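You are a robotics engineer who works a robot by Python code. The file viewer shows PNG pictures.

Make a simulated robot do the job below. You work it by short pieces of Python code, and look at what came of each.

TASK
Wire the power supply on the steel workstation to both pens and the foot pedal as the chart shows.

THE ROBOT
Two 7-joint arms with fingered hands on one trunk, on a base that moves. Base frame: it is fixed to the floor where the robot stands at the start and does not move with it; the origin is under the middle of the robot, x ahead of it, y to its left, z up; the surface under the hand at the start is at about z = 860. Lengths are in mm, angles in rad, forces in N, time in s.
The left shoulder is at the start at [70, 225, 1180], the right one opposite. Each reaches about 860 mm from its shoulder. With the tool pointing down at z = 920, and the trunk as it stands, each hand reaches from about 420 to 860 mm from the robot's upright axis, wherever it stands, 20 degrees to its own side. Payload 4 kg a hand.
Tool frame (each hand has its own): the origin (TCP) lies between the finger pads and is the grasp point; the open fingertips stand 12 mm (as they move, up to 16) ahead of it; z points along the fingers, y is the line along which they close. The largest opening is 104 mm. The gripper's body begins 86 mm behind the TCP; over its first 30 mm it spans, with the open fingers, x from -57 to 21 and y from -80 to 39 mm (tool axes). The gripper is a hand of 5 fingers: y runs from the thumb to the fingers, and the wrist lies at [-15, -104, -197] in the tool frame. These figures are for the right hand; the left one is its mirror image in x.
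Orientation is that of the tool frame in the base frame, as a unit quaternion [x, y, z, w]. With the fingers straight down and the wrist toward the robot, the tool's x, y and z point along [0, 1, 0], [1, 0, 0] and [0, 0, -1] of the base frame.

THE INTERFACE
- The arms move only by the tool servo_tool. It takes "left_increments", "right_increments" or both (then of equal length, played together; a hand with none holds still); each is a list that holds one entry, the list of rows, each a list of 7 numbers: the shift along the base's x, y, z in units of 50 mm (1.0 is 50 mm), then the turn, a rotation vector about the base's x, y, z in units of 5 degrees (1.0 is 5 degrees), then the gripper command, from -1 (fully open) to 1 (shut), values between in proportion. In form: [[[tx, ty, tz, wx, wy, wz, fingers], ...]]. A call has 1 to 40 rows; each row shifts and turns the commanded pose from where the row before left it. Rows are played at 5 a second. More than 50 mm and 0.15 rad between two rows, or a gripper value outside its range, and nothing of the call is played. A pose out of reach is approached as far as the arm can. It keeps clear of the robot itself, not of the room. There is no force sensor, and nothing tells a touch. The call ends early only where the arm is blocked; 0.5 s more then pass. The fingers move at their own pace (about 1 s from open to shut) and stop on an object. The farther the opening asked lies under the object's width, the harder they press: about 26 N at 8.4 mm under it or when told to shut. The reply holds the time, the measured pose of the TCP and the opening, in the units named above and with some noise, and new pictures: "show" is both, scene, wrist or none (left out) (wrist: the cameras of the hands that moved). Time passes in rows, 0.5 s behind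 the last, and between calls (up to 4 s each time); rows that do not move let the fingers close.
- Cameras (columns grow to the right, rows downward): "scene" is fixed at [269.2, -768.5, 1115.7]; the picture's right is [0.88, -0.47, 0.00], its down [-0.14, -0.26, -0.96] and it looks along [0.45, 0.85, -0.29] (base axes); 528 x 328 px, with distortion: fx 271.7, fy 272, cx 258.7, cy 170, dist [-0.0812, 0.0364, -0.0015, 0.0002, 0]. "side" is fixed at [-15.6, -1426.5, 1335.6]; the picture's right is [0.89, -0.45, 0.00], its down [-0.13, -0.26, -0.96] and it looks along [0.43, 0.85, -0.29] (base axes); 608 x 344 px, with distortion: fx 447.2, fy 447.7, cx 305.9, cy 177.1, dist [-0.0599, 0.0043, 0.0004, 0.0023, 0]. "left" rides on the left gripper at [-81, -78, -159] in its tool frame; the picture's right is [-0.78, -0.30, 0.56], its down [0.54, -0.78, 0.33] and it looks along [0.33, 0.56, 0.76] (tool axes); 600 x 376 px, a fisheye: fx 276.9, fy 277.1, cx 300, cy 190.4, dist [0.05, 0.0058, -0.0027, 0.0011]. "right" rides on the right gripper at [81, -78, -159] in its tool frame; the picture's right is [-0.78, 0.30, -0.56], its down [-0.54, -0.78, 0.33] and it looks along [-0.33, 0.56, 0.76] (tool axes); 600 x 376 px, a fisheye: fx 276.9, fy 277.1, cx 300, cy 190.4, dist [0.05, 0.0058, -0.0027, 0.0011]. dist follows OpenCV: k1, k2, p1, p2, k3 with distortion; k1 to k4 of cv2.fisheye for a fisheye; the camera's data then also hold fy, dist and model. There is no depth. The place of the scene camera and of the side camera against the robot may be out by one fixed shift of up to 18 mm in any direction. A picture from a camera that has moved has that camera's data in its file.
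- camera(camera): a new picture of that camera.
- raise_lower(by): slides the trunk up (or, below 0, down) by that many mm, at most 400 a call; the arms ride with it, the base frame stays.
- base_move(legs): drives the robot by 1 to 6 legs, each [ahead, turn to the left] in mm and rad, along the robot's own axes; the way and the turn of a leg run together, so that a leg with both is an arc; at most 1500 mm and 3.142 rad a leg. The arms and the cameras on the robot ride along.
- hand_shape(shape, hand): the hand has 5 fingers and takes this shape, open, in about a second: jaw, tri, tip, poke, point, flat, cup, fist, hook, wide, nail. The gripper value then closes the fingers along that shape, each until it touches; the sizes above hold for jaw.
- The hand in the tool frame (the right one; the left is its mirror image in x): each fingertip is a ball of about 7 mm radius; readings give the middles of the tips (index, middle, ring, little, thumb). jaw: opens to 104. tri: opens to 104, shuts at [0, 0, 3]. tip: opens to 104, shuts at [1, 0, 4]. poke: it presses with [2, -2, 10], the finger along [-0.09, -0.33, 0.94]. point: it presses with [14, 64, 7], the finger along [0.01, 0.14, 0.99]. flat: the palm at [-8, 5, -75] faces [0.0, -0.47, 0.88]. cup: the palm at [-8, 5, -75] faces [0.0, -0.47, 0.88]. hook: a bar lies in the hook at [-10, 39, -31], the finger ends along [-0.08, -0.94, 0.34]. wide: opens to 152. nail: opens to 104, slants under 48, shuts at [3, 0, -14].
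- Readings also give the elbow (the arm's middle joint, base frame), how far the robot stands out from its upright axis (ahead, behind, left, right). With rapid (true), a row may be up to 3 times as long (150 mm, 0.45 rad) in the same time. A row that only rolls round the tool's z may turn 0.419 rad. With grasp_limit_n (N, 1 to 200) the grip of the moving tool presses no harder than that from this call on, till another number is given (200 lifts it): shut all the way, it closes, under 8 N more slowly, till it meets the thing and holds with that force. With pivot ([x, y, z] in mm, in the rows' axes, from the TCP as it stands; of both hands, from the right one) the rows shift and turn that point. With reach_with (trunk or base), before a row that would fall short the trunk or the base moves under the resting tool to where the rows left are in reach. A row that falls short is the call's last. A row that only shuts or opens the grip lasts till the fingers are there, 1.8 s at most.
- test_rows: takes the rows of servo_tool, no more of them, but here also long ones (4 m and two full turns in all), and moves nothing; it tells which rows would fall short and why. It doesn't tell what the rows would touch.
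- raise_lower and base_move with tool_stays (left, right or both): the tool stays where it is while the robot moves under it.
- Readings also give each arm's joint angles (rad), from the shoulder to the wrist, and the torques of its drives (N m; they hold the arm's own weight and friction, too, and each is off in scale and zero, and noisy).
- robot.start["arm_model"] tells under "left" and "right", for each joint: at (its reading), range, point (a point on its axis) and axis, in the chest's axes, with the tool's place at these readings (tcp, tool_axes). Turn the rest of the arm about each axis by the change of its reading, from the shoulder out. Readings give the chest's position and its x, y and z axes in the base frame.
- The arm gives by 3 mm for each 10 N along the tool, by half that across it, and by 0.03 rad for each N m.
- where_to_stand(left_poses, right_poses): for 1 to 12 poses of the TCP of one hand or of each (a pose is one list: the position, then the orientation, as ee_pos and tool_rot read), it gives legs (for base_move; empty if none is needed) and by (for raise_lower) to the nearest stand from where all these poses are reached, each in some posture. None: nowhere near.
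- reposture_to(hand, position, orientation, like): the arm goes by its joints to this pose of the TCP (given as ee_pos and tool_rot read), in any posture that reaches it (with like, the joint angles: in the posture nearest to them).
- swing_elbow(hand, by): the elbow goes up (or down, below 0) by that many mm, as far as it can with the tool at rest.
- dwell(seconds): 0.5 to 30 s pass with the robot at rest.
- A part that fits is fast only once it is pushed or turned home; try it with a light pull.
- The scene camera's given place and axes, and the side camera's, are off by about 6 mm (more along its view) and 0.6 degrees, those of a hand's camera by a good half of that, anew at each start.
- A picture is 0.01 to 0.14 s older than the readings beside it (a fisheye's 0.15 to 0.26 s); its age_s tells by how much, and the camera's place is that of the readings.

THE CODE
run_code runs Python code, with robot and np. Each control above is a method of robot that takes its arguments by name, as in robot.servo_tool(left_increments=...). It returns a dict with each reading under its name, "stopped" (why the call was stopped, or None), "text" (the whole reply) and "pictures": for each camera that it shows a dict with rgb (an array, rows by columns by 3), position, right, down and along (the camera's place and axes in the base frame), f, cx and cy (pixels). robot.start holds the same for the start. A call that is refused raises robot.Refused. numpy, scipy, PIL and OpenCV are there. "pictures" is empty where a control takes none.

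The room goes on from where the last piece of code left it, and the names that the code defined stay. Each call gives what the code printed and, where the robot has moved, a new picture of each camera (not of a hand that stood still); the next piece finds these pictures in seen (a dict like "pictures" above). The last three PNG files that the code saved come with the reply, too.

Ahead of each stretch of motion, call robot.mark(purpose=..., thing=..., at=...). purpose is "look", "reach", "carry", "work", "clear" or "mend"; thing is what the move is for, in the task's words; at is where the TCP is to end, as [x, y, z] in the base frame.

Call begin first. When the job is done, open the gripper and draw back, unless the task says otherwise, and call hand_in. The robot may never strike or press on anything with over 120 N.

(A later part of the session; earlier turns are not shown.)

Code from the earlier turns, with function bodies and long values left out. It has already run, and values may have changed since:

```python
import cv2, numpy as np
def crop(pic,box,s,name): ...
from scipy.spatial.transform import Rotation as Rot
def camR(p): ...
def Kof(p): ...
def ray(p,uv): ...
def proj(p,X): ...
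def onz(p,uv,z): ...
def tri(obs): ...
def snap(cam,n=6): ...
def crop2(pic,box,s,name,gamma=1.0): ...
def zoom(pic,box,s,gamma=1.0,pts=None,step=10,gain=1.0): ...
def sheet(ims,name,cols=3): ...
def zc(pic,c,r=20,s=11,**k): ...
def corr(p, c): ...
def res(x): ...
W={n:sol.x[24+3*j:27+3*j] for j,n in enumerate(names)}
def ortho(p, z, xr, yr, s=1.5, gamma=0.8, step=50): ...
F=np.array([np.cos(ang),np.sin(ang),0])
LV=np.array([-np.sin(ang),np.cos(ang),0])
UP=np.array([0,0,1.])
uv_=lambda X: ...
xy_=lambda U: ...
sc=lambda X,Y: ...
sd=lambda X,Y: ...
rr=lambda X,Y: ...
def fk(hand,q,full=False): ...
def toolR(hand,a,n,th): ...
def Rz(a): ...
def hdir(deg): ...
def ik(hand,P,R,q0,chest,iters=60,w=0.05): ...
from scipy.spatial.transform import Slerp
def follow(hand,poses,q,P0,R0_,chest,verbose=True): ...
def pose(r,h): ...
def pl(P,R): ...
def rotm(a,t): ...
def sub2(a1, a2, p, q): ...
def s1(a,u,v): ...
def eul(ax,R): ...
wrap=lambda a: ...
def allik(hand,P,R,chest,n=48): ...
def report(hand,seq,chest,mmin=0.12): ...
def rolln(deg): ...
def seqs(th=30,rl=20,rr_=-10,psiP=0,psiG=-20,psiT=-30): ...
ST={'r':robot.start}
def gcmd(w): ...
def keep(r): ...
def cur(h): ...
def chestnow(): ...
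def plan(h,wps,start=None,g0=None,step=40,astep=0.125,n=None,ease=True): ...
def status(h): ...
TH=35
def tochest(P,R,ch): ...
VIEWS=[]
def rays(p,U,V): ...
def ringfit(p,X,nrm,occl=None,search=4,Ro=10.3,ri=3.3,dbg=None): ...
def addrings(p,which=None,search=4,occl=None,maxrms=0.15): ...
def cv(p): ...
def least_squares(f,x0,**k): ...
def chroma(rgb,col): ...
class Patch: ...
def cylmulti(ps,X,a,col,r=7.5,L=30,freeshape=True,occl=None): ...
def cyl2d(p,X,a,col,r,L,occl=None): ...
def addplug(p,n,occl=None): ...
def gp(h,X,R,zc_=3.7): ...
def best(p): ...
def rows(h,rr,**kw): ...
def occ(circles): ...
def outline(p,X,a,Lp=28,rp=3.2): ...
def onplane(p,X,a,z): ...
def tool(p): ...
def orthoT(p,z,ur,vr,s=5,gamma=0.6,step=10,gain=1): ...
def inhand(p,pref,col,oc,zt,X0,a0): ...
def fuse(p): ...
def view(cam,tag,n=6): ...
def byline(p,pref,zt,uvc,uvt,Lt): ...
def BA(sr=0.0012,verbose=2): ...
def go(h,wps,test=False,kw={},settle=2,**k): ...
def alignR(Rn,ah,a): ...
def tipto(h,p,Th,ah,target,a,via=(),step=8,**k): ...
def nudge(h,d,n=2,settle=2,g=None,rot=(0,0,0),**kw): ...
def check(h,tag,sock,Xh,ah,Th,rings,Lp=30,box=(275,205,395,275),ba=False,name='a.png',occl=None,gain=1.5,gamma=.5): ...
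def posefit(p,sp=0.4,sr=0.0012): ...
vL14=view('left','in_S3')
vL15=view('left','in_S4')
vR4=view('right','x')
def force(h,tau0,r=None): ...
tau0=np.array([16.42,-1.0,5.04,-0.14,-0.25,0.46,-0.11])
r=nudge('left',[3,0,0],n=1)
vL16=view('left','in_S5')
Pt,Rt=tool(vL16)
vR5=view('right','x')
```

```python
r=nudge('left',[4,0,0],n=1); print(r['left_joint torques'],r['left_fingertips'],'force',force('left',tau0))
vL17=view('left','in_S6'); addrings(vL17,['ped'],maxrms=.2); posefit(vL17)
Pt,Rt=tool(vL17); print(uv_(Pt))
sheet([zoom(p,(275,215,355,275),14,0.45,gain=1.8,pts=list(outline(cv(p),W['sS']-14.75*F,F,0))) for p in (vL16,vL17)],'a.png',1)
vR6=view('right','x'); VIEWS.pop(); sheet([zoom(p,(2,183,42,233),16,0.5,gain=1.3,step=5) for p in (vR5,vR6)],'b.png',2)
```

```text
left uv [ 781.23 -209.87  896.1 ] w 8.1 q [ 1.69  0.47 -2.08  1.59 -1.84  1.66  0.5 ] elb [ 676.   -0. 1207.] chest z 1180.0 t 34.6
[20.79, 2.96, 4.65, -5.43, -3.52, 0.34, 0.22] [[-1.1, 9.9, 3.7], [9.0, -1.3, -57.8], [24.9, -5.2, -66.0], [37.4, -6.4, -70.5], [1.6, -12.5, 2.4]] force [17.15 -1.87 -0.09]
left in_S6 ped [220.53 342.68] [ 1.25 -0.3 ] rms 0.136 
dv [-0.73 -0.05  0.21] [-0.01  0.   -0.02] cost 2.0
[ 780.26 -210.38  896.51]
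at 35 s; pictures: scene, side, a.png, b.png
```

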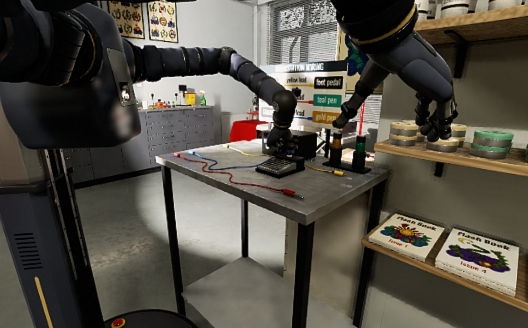

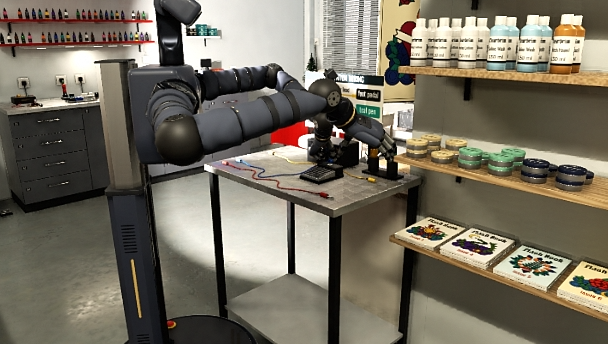

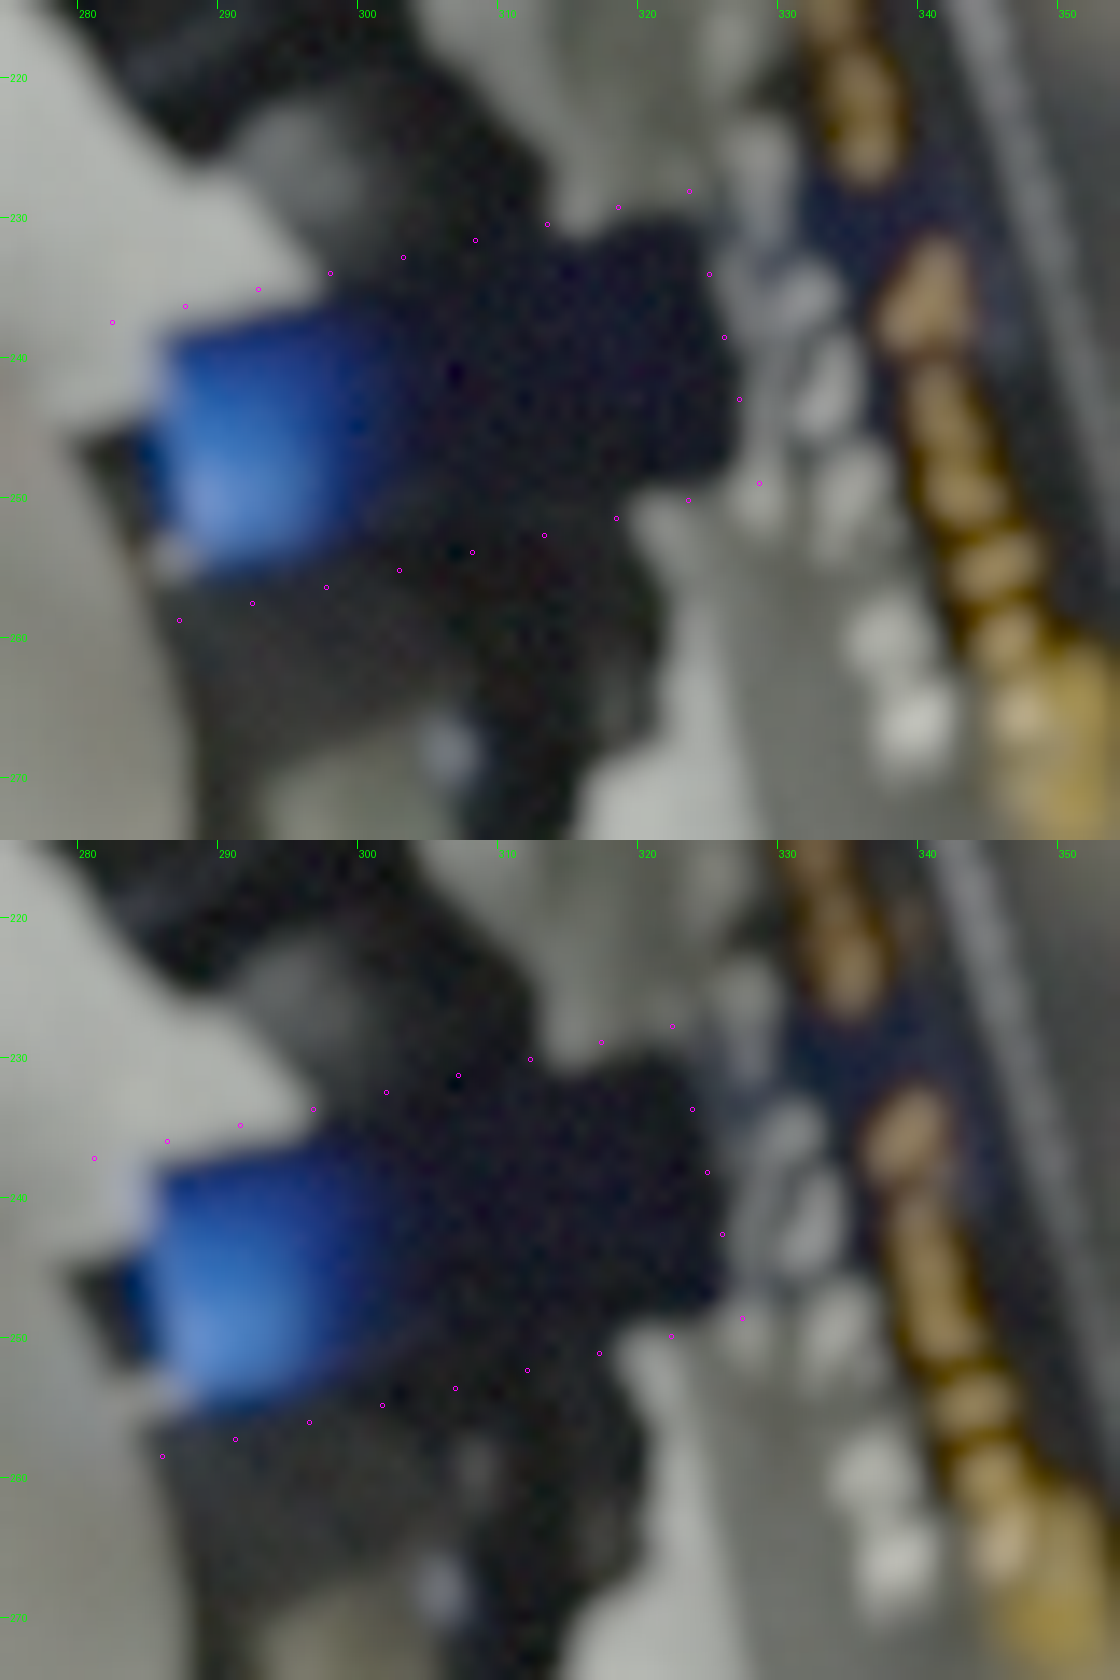

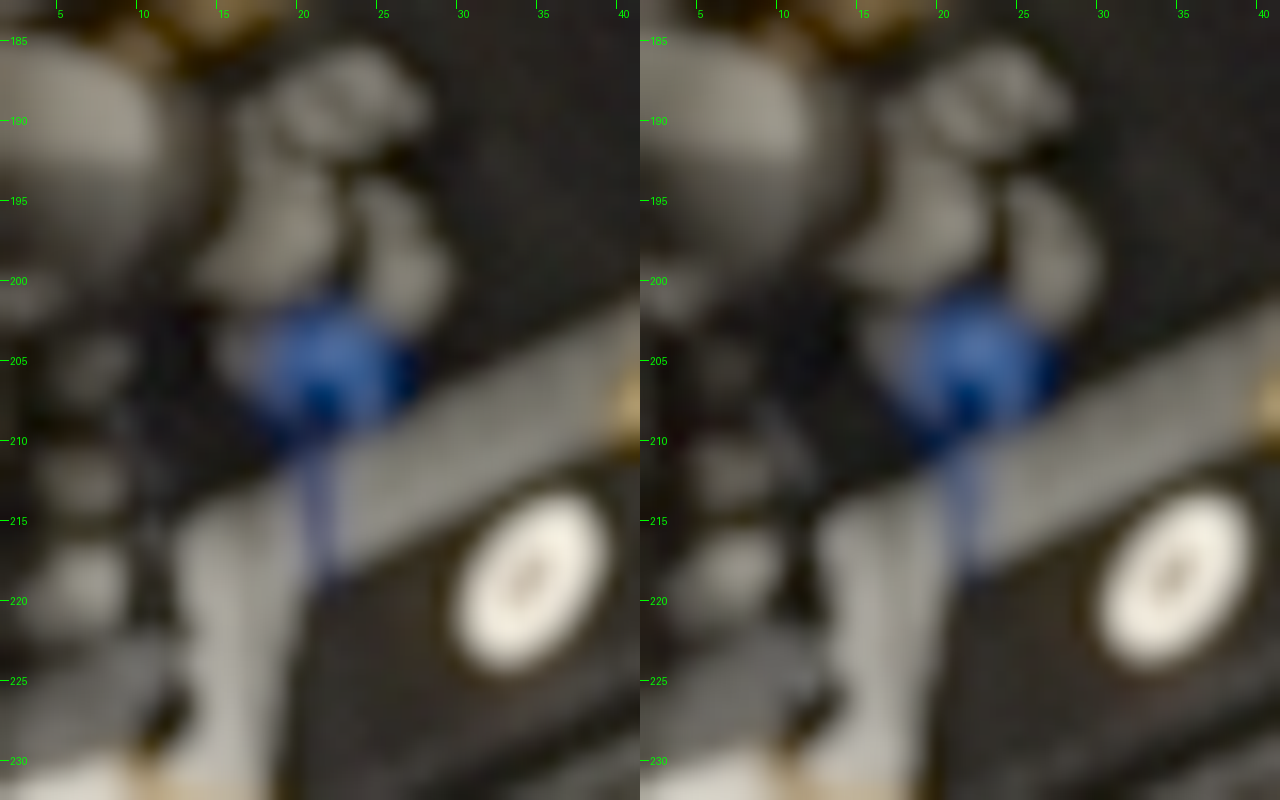

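```python
r=nudge('left',[-15.5,0,0],n=3); print(r['left_joint torques'],r['left_fingertips'],'force',force('left',tau0))
vL18=view('left','pull_S'); addrings(vL18,['ped'],maxrms=.2); posefit(vL18)
Pt,Rt=tool(vL18); print(uv_(Pt))
sheet([zoom(p,(275,215,355,275),14,0.45,gain=1.8,pts=list(outline(cv(p),W['sS']-14.75*F,F,0))) for p in (vL17,vL18)],'a.png',1)
vR7=view('right','x'); VIEWS.pop(); sheet([zoom(p,(2,183,42,233),16,0.5,gain=1.3,step=5) for p in (vR6,vR7)],'b.png',2)
```

```text
left uv [ 776.73 -210.91  896.5 ] w 7.6 q [ 1.69  0.47 -2.07  1.62 -1.85  1.67  0.54] elb [ 676.   -0. 1207.] chest z 1180.5 t 35.7
[14.58, -1.02, 5.12, 0.72, 0.8, 0.57, -0.16] [[-1.3, 9.6, 4.6], [9.0, -1.3, -57.8], [24.9, -5.2, -66.0], [37.4, -6.4, -70.5], [-0.6, -14.1, 1.9]] force [-3.74  1.63 -1.03]
left pull_S ped [224.08 341.96] [-1.14  1.13] rms 0.124 
dv [ 0.77  0.54 -0.27] [ 0.01 -0.    0.  ] cost 3.2
[ 777.45 -210.38  896.36]
at 36 s; pictures: scene, right, left, side, a.png, b.png
```

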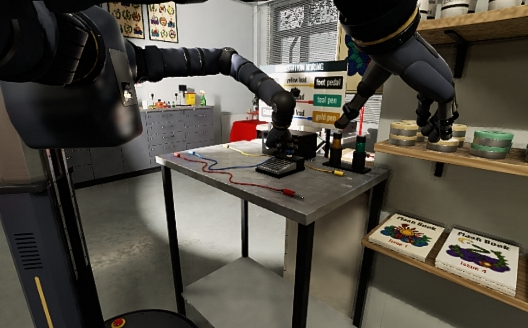

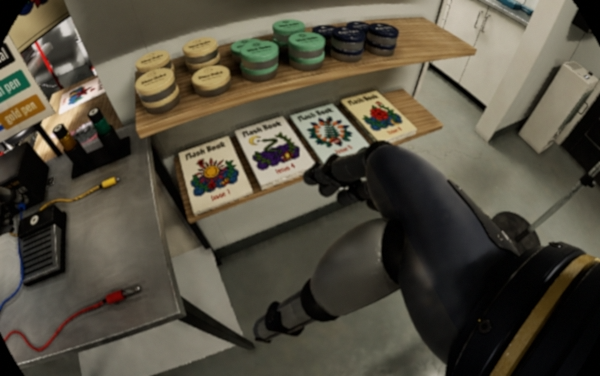

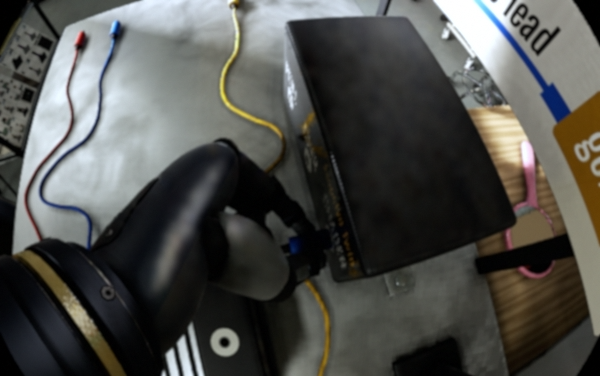

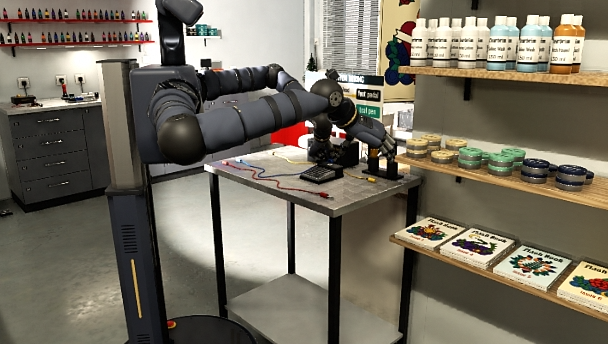

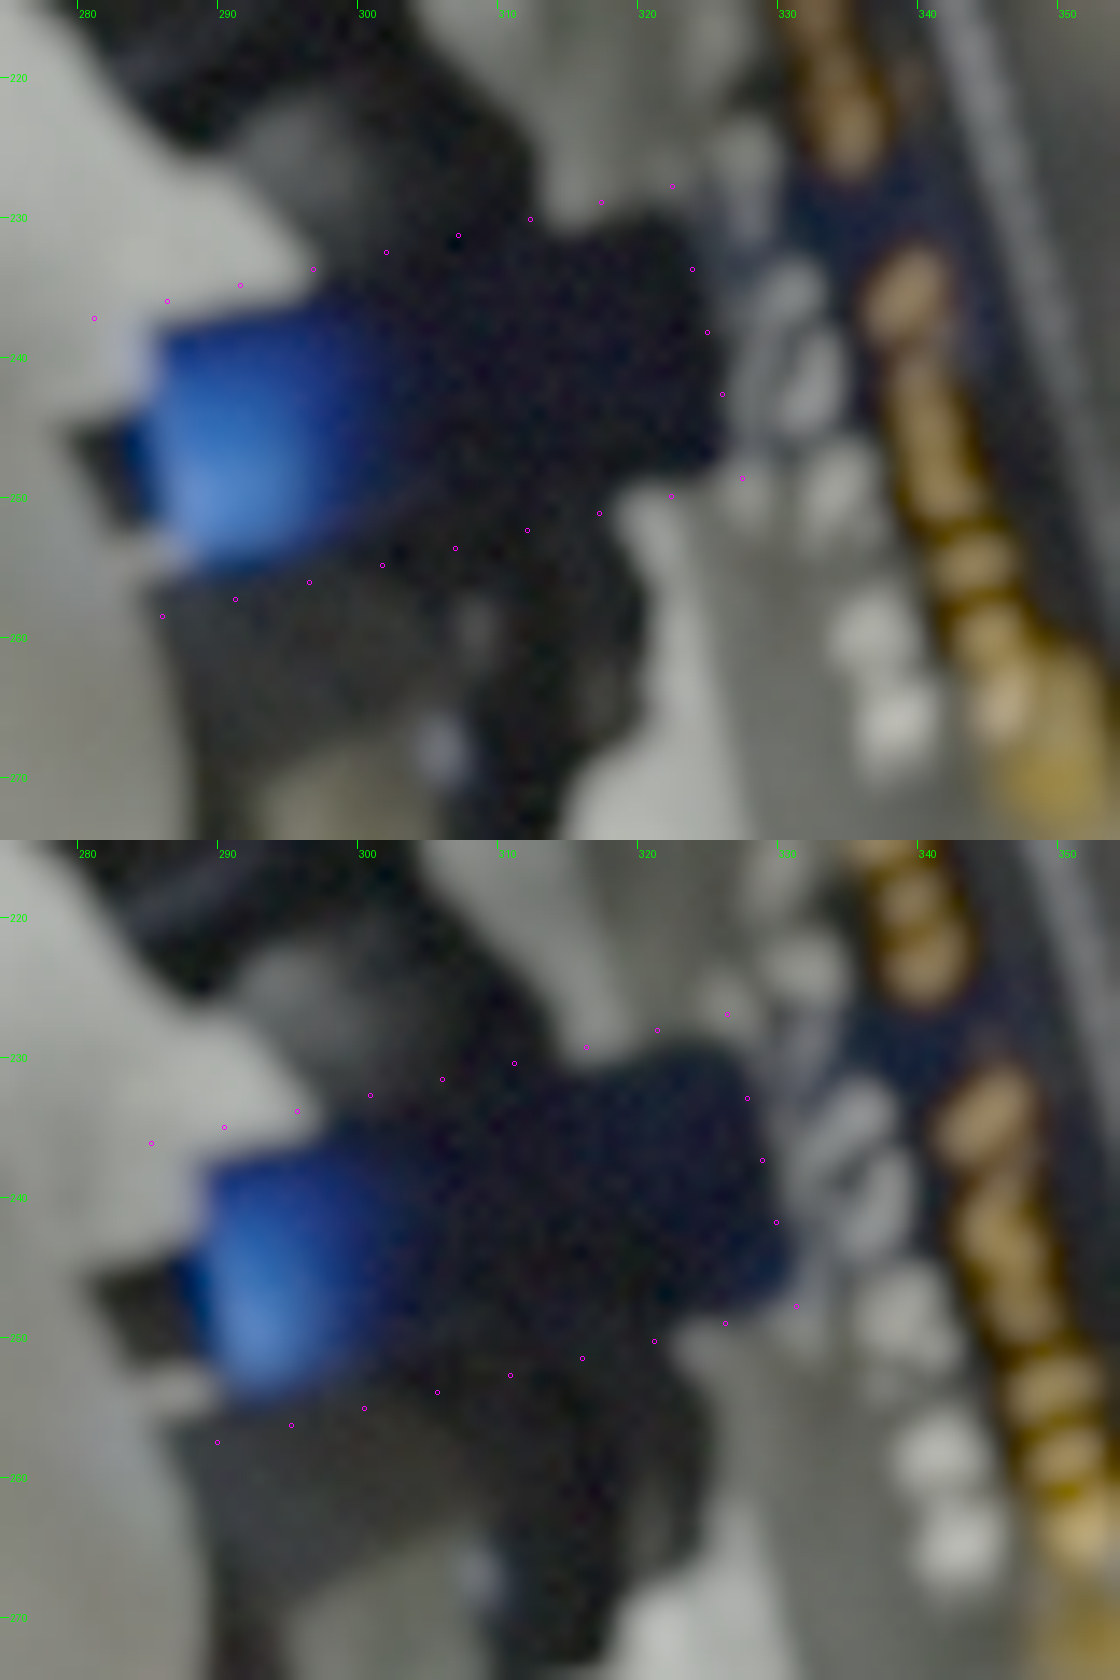

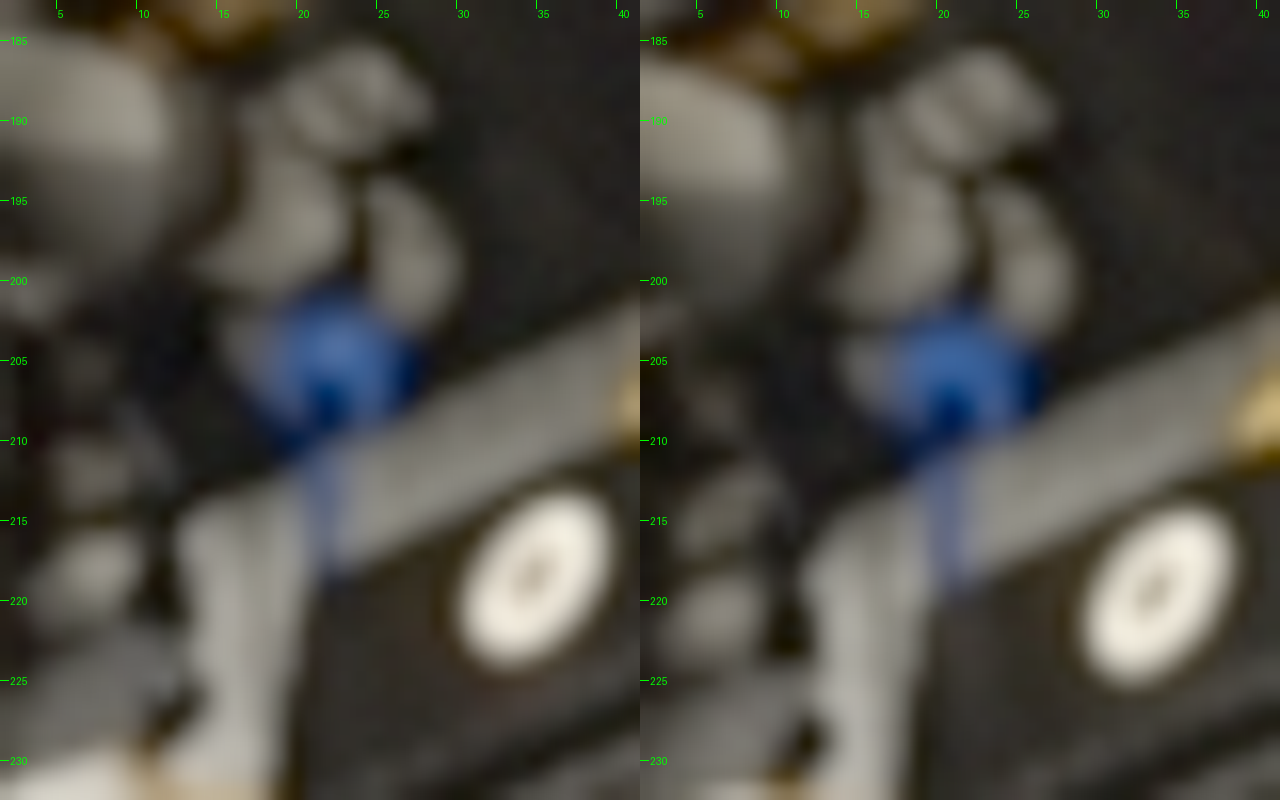

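```python
robot.mark(purpose='clear',thing='blue cord jack plug in SHADER',at=[float(v) for v in Pt+xy_([-25,0,55])])
g=gcmd(32)
r=rows('left',[[*(F*1.5/50),0,0,0,g],[0]*6+[g]])
Rg=toolR('left',-LV,-UP,TH); CT={'left':np.array([-1.2,-2.0,1.2]),'right':np.array([1.2,-2.0,1.2])}
tg=W['rJ']-Rg@CT['left']; print(uv_(tg))
robot.mark(purpose='reach',thing='red cord jack plug',at=[float(v) for v in tg])
P,R=cur('left'); Rm=Slerp([0,1],Rot.from_matrix([R,Rg]))
r=go('left',[(P+xy_([-10,0,28]),None,None,18),(P+xy_([-45,-12,62]),Rm(.1).as_matrix(),None,30),(xy_([590,-360,958]),Rm(.8).as_matrix(),None),(tg+xy_([5,5,55]),Rg,None),(tg+[0,0,28],Rg,None,20)])
vL19=view('left','pre_rJ'); addrings(vL19,['sP','sL','ped']); addplug(vL19,'rJ'); addplug(vL19,'yR'); posefit(vL19)
zoom(vL19,(220,160,400,320),7,0.8,pts=outline(cv(vL19),W['rJ'],-LV,30)).save('a.png')
zoom(vL19,(0,100,200,260),6,0.6).save('b.png')
```

```text
left uv [ 775.66 -208.59  896.8 ] w 31.4 q [ 1.69  0.48 -2.07  1.62 -1.85  1.67  0.54] elb [ 677.   -0. 1205.] chest z 1180.2 t 37.3
[ 527.86 -414.37  869.3 ]
left uv [ 529.52 -415.37  895.8 ] w 31.0 q [ 1.72  0.06 -2.15  1.98 -2.49  1.39 -0.08] elb [ 623. -122. 1221.] chest z 1182.6 t 41.7
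  miss [ 1.66 -1.   -1.5 ] [-0.36  0.21  0.11]
left pre_rJ sP [ 30.45 125.39] [ 0.4  -0.31] rms 0.043 
left pre_rJ sL [ 62.35 111.71] [ 0.37 -0.34] rms 0.043 
left pre_rJ ped [121.5  120.57] [ 0.35 -0.63] rms 0.042 
left pre_rJ rJ [306.99 257.87] [ 0.77 -1.48] 0.156 [-0.05 -1.   -0.02]
left pre_rJ yR [253.14  87.65] [ 0.08 -0.46] 0.039 [ 0.01 -1.   -0.  ]
dv [-0.82  0.73 -0.31] [ 0.04 -0.02 -0.06] cost 6.8
at 42 s; pictures: scene, left, side, a.png, b.png
```

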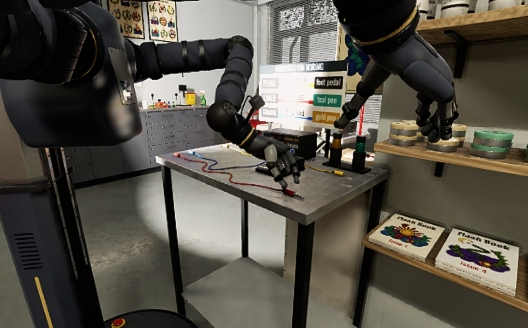

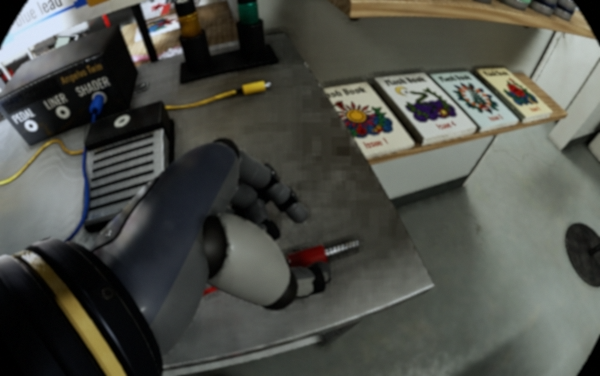

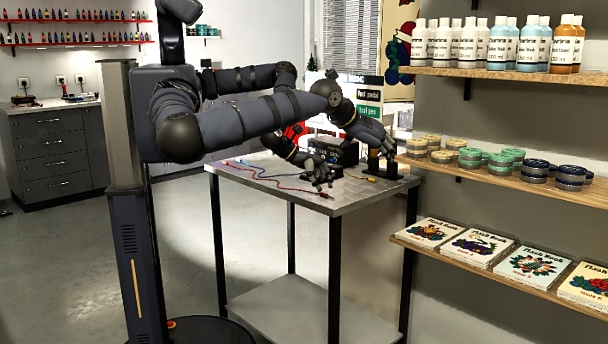

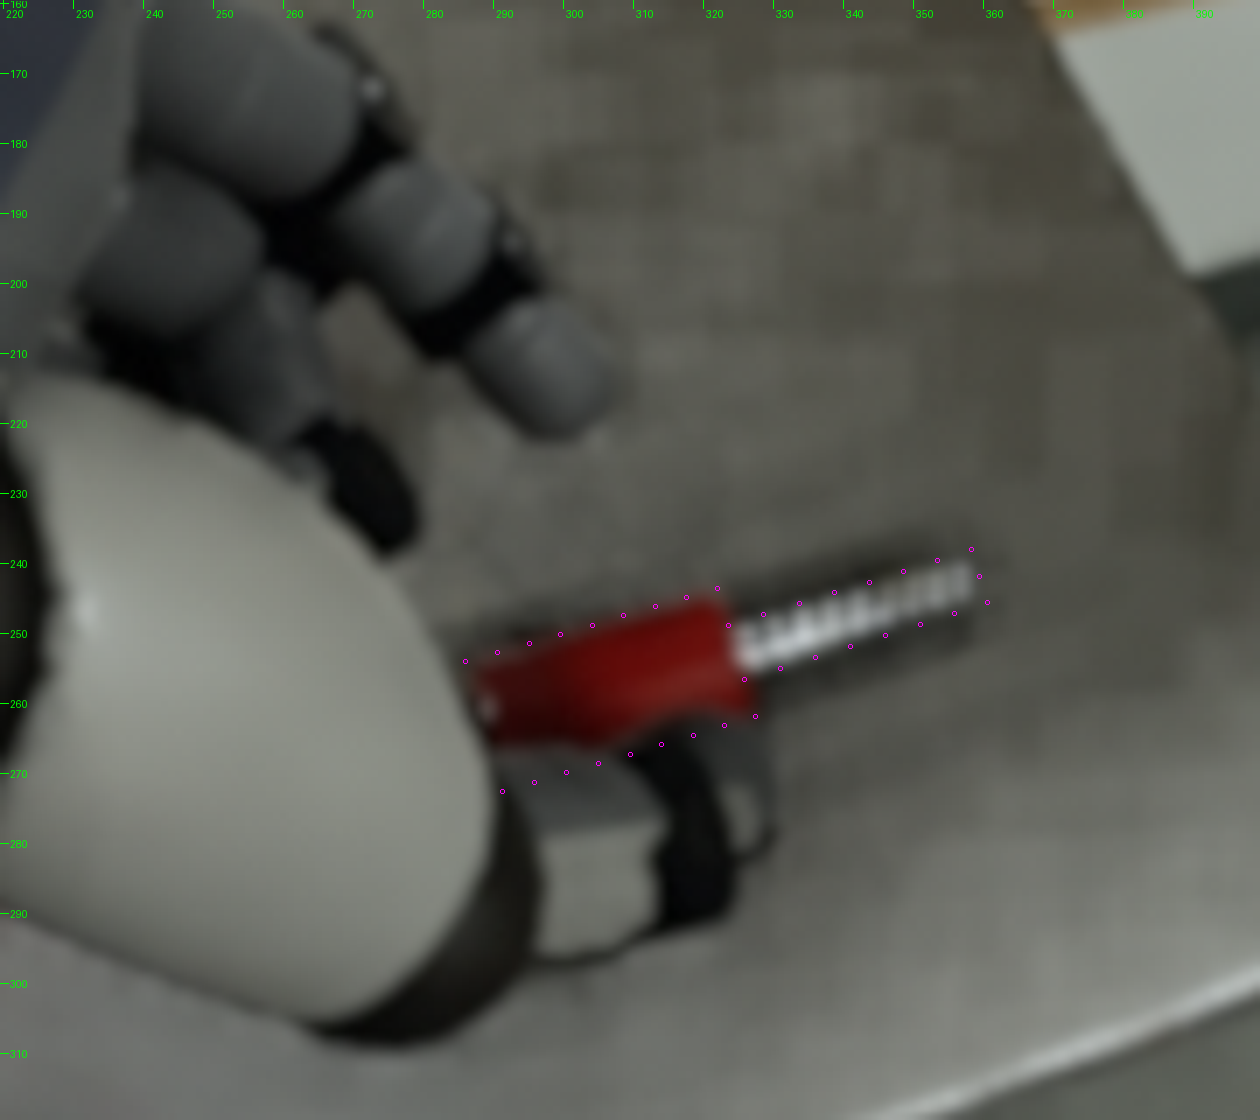

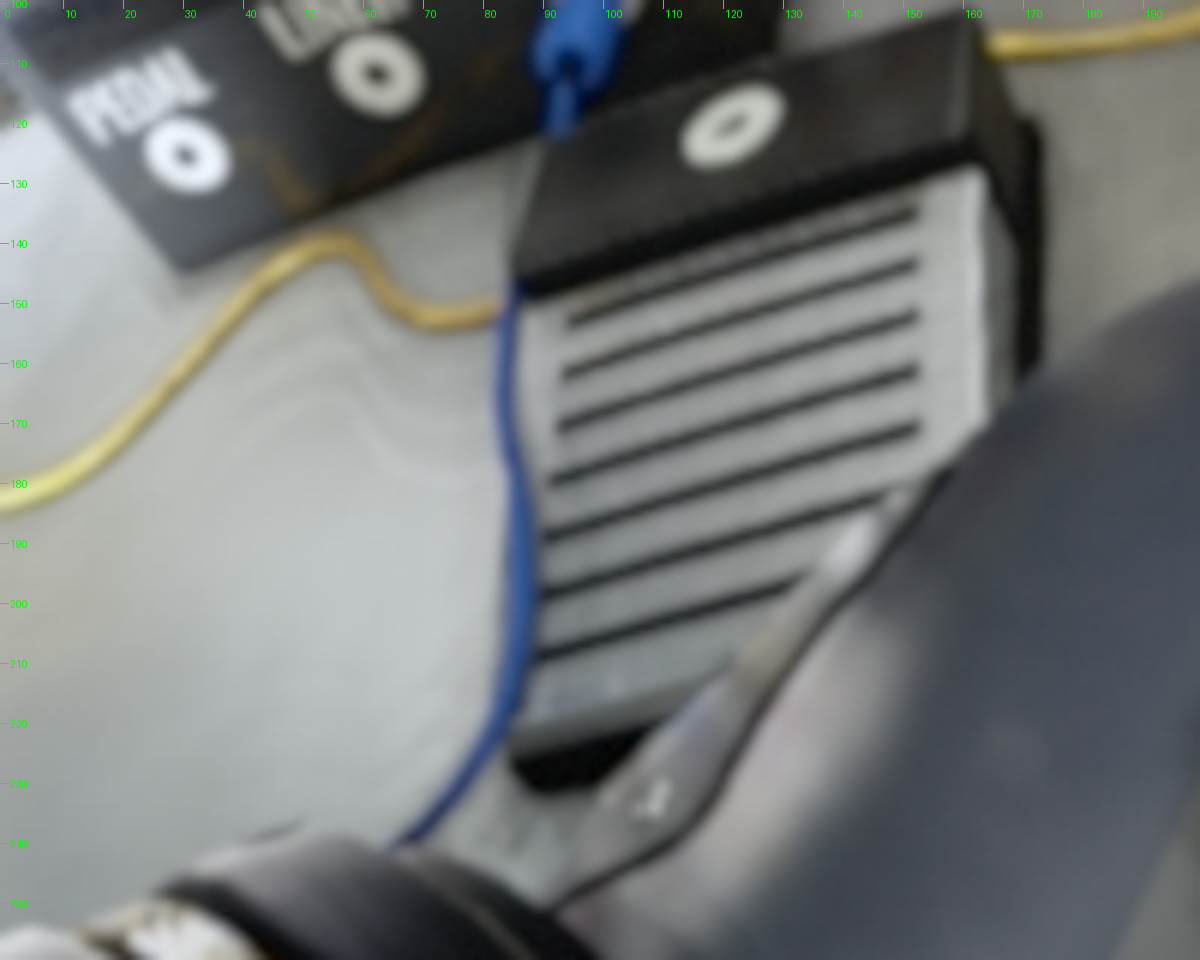

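```python
del vL19['obs']['rJ']; posefit(vL19)
tau0=np.array(ST['r']['left_joint torques'])
tg=W['rJ']-Rg@CT['left']; tg[2]=868.8
r=go('left',[(tg,Rg,None)],start=tool(vL19),step=12)
print(r['left_fingertips'],r['left_joint torques'],force('left',tau0))
vL20=view('left','at_rJ'); addrings(vL20,['sP','sL','ped']); addplug(vL20,'rJ'); addplug(vL20,'yR'); posefit(vL20)
Pt,Rt=tool(vL20); print(uv_(Pt),(W['rJ']-Pt)@Rt)
zoom(vL20,(250,180,390,300),9,0.8,pts=outline(cv(vL20),W['rJ'],-LV,30)).save('a.png')
vs_=snap('scene'); zoom(vs_,(250,150,330,210),12,0.7).save('b.png')
```

```text
dv [-0.59  0.22 -0.19] [0.04 0.01 0.03] cost 2.5
left uv [ 528.08 -414.62  871.4 ] w 34.5 q [ 1.62  0.07 -2.14  1.95 -2.57  1.43 -0.11] elb [ 626. -121. 1186.] chest z 1181.9 t 43.4
  miss [ 0.21 -0.25  2.6 ] [-0.15 -0.26  0.07]
[[-0.2, 23.6, 4.5], [8.1, -4.5, -46.7], [25.2, -6.6, -55.8], [35.8, -8.8, -61.7], [-0.5, -23.6, 2.7]] [12.93, -0.46, 4.14, 0.08, -0.43, 0.24, -0.13] [-0.61 -1.29 -4.65]
left at_rJ sP [ 23.12 114.39] [0.19 0.53] rms 0.049 
left at_rJ sL [55.43 99.65] [0.12 0.48] rms 0.043 
left at_rJ ped [113.84 104.35] [0.21 0.3 ] rms 0.043 
left at_rJ rJ [308.09 244.77] [ 0.   -0.39] 0.076 [ 0.04 -1.    0.01]
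left at_rJ yR [251.6   72.67] [-0.5   0.18] 0.046 [ 0.01 -1.   -0.01]
dv [-0.41  0.08  0.26] [ 0.07 -0.03 -0.08] cost 4.5
[ 527.49 -414.19  871.8 ] [ 0.09 -1.64  3.35]
at 43 s; pictures: scene, left, side, a.png, b.png
```

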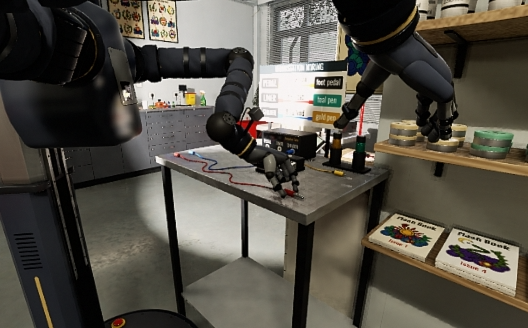

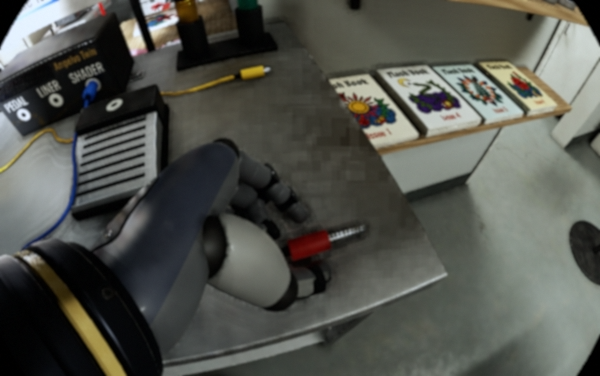

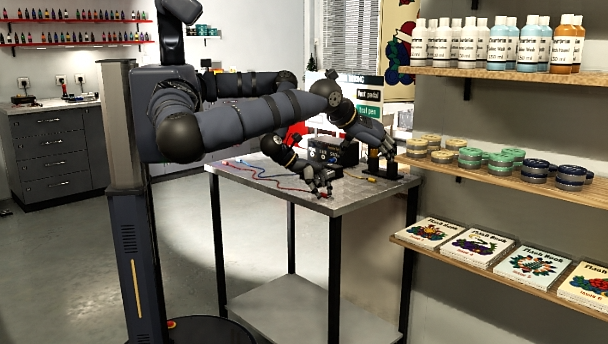

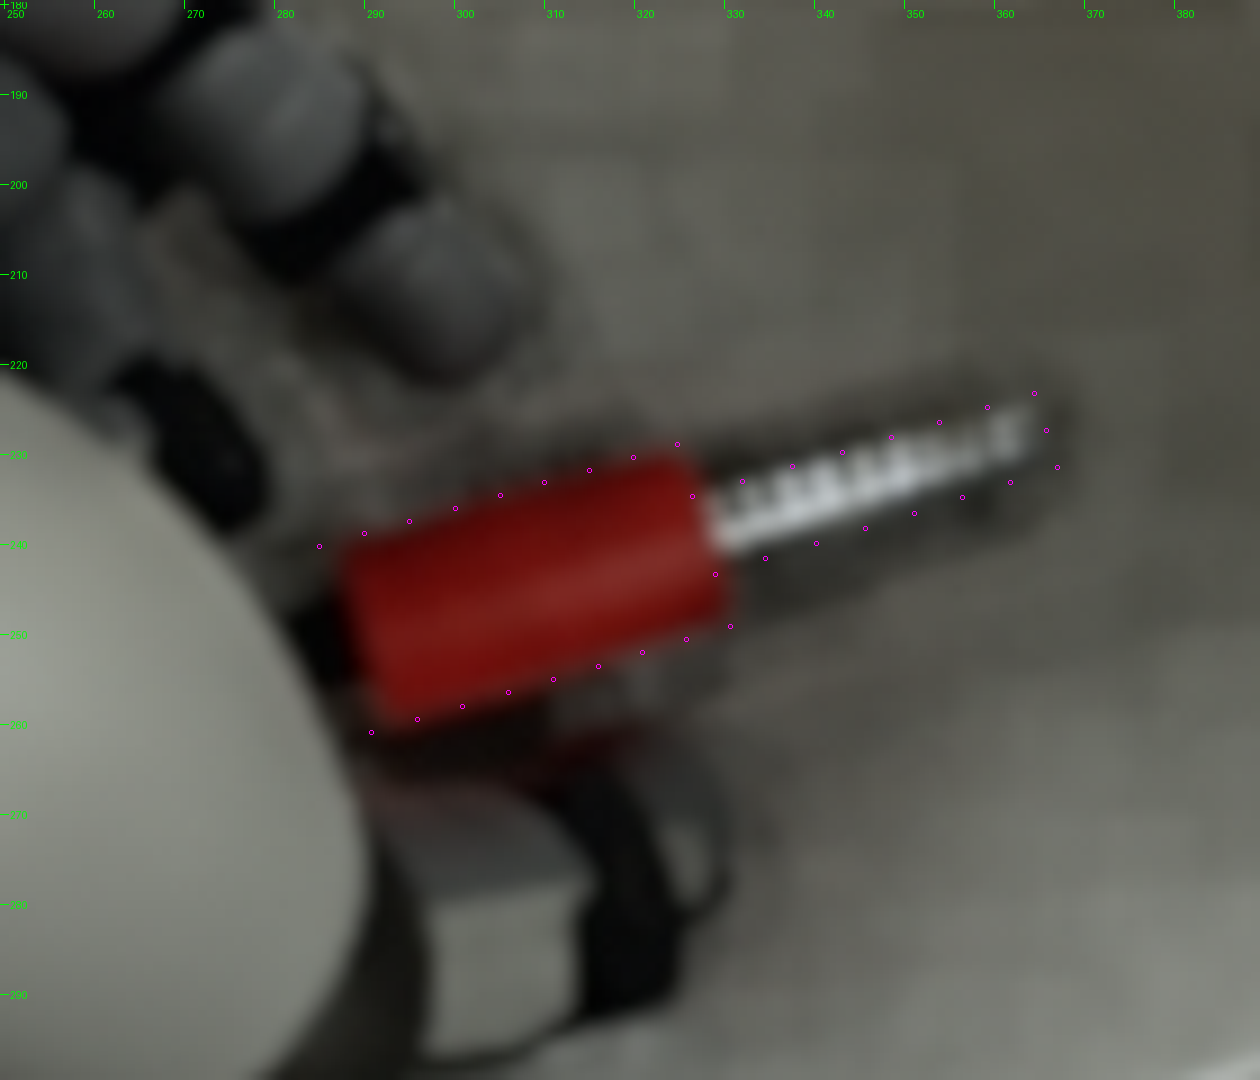

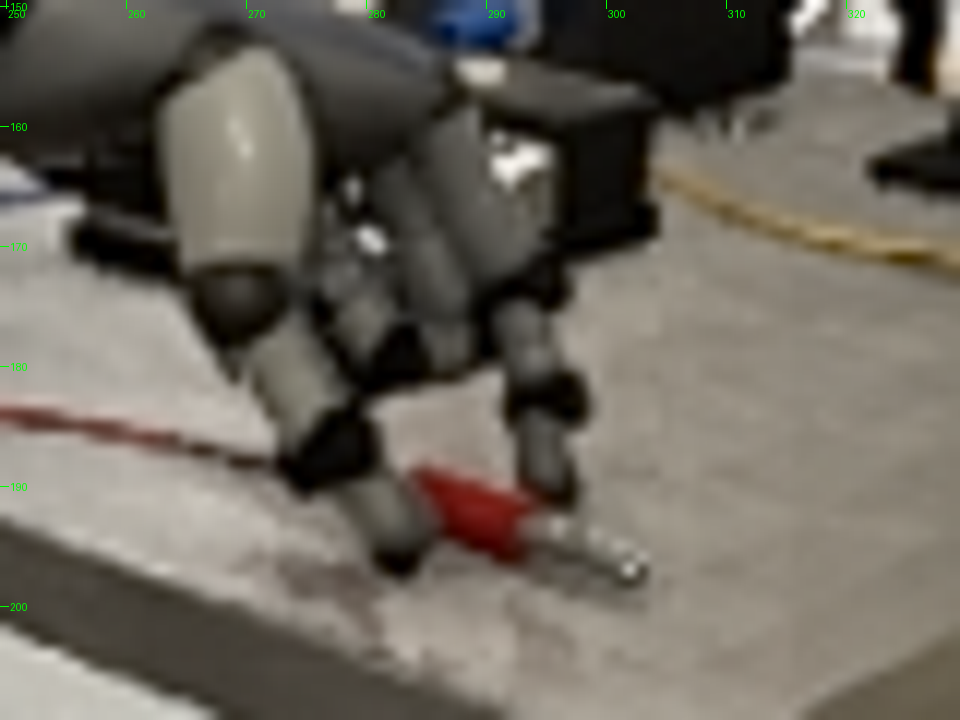

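```python
r=rows('left',[[0,0,0,0,0,0,1],[0]*6+[1]])
print(r['left_fingertips'],r['left_joint torques'],force('left',tau0))
vL21=view('left','hold_rJ'); addrings(vL21,['sP','sL','ped']); addplug(vL21,'yR'); posefit(vL21)
Pt,Rt=tool(vL21); print(uv_(Pt),(W['rJ']-Pt)@Rt)
zoom(vL21,(270,200,390,290),11,0.6,gain=1.3,pts=outline(cv(vL21),W['rJ'],-LV,30)).save('a.png')
vs_=snap('scene'); zoom(vs_,(250,150,330,210),12,0.7).save('b.png')
```

```text
left uv [ 527.38 -414.83  871.7 ] w 21.9 q [ 1.62  0.07 -2.14  1.95 -2.57  1.42 -0.11] elb [ 626. -121. 1186.] chest z 1181.9 t 44.7
[[-4.2, 9.4, 1.6], [8.5, -3.2, -57.0], [25.7, -5.9, -64.2], [36.3, -6.3, -68.5], [1.5, -11.1, 0.3]] [13.52, 0.08, 4.17, 0.41, -0.19, 0.41, -0.18] [-0.66  1.1  -2.72]
left hold_rJ sP [ 23.03 114.52] [0.09 0.44] rms 0.046 
left hold_rJ sL [55.31 99.79] [0.03 0.41] rms 0.044 
left hold_rJ ped [113.52 104.43] [-0.03  0.19] rms 0.044 
left hold_rJ yR [251.34  72.66] [-0.46  0.07] 0.044 [ 0.   -1.   -0.01]
dv [-0.35 -0.19  0.13] [ 0.07 -0.01 -0.05] cost 2.2
[ 527.16 -414.66  871.97] [ 0.56 -1.31  3.22]
at 45 s; pictures: scene, left, side, a.png, b.png
```

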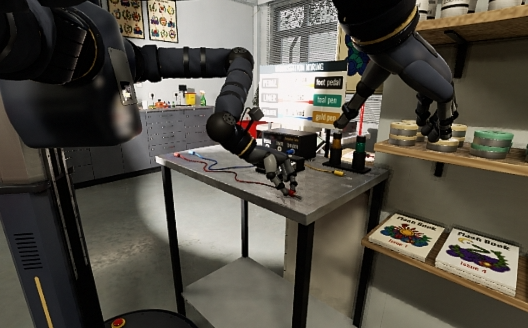

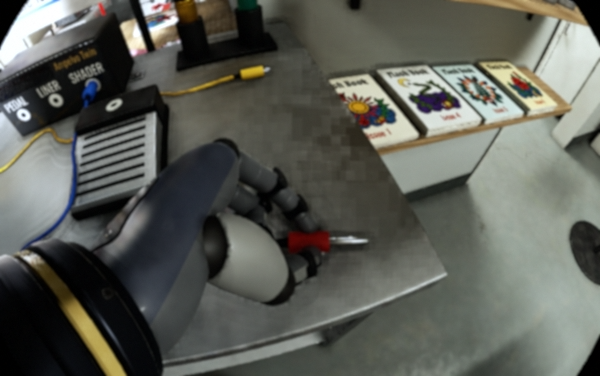

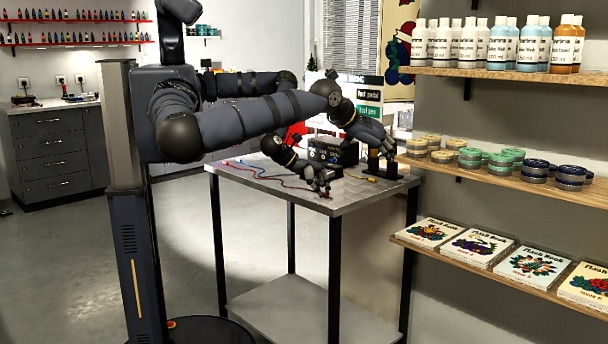

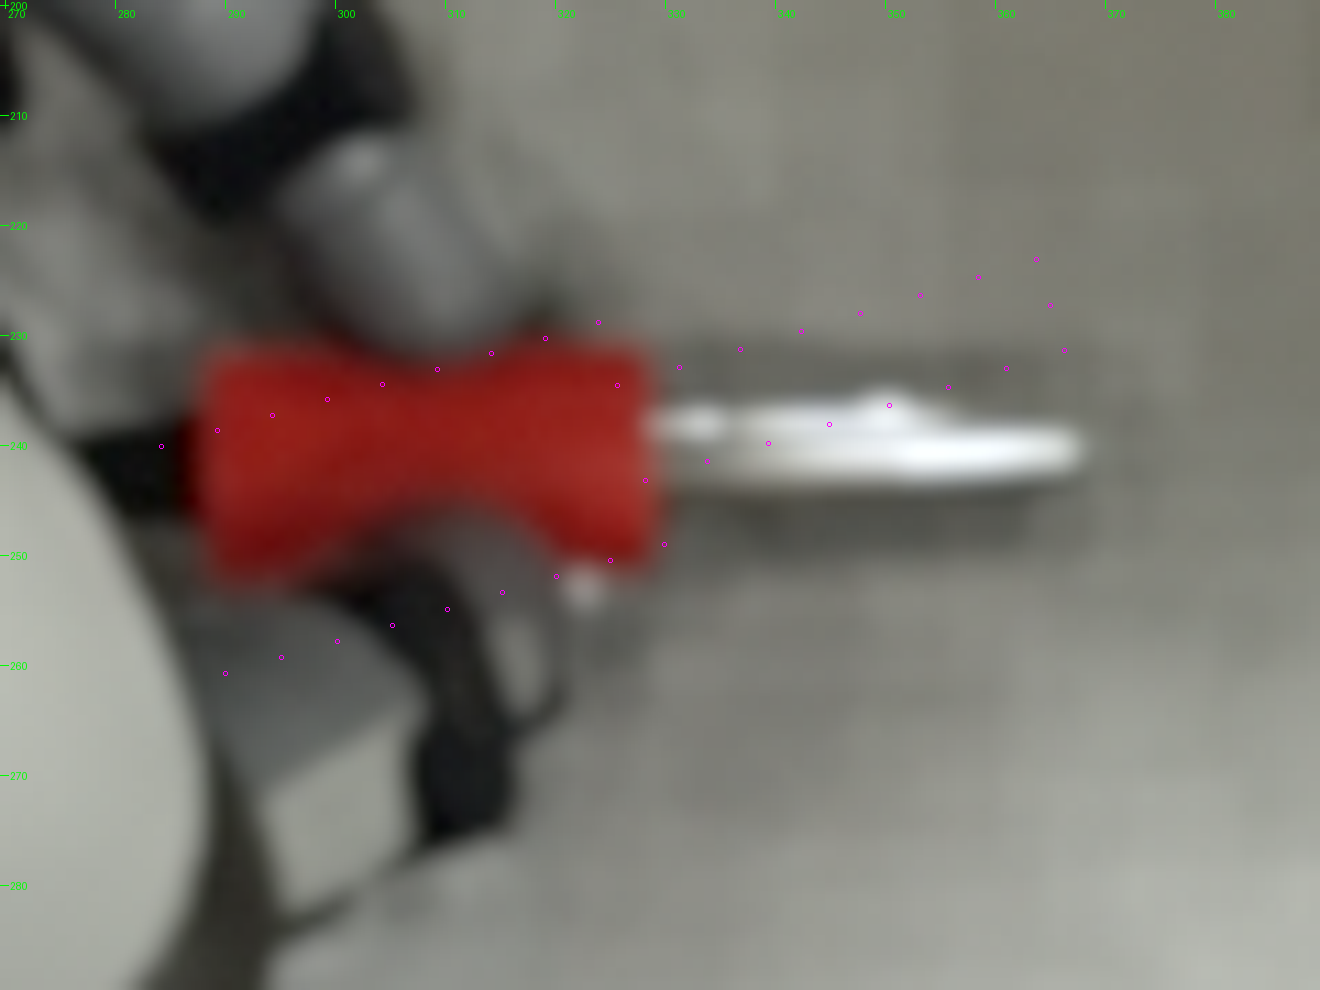

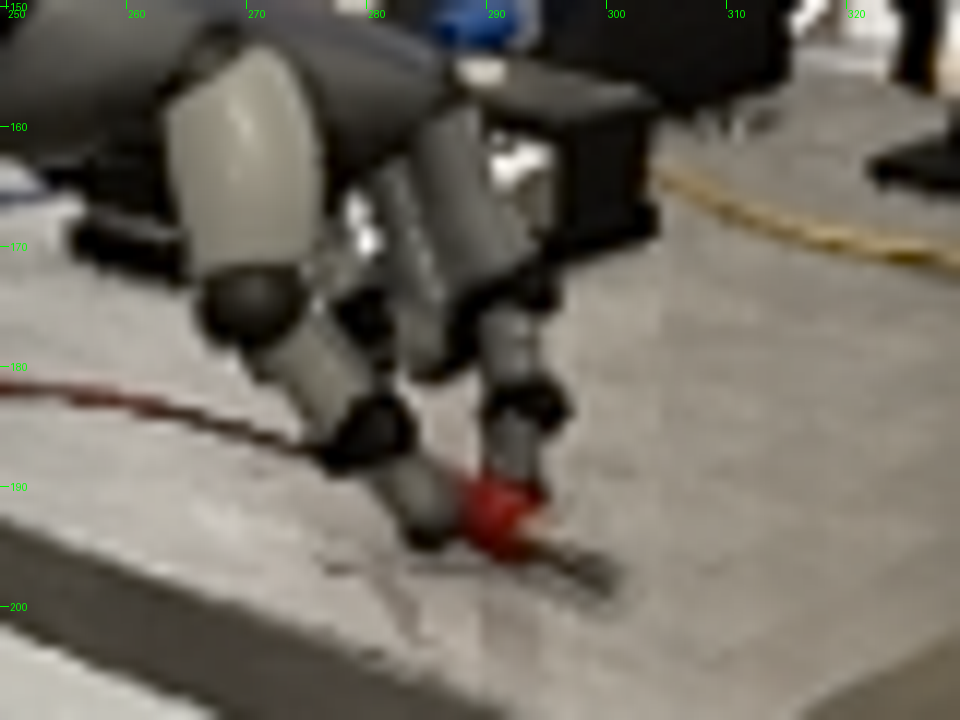

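```python
r=nudge('left',[0,0,3.2],n=1,settle=2)
print(r['left_fingertips'],r['left_joint torques'],force('left',tau0))
vL22=view('left','hold_rJ2'); addrings(vL22,['sP','sL','ped']); addplug(vL22,'yR'); posefit(vL22)
Pt,Rt=tool(vL22); print(uv_(Pt),(W['rJ']-Pt)@Rt)
zoom(vL22,(270,200,390,290),11,0.6,gain=1.3,pts=outline(cv(vL22),W['rJ'],-LV,30)).save('a.png')
vs_=snap('scene'); zoom(vs_,(250,150,330,210),12,0.7).save('b.png')
```

```text
left uv [ 528.03 -414.08  873.4 ] w 12.9 q [ 1.63  0.07 -2.14  1.95 -2.56  1.43 -0.11] elb [ 625. -119. 1190.] chest z 1181.9 t 46.1
[[-1.1, 9.6, 2.9], [8.2, -1.8, -59.5], [24.9, -4.3, -64.7], [37.9, -5.7, -70.4], [-1.2, -12.1, 2.3]] [14.07, 0.05, 4.78, 0.22, -0.61, 0.34, -0.11] [-0.62 -0.24 -1.85]
left hold_rJ2 sP [ 24.16 115.68] [0.33 0.6 ] rms 0.047 
left hold_rJ2 sL [ 56.42 100.98] [0.25 0.54] rms 0.045 
left hold_rJ2 ped [114.9  105.97] [0.2  0.42] rms 0.050 
left hold_rJ2 yR [252.24  74.01] [-0.11  0.21] 0.043 [ 0.   -1.   -0.01]
dv [-0.12  0.02  0.27] [ 0.09 -0.02 -0.03] cost 1.7
[ 527.44 -413.81  873.96] [ 1.01 -1.59  5.33]
at 46 s; pictures: scene, left, side, a.png, b.png
```

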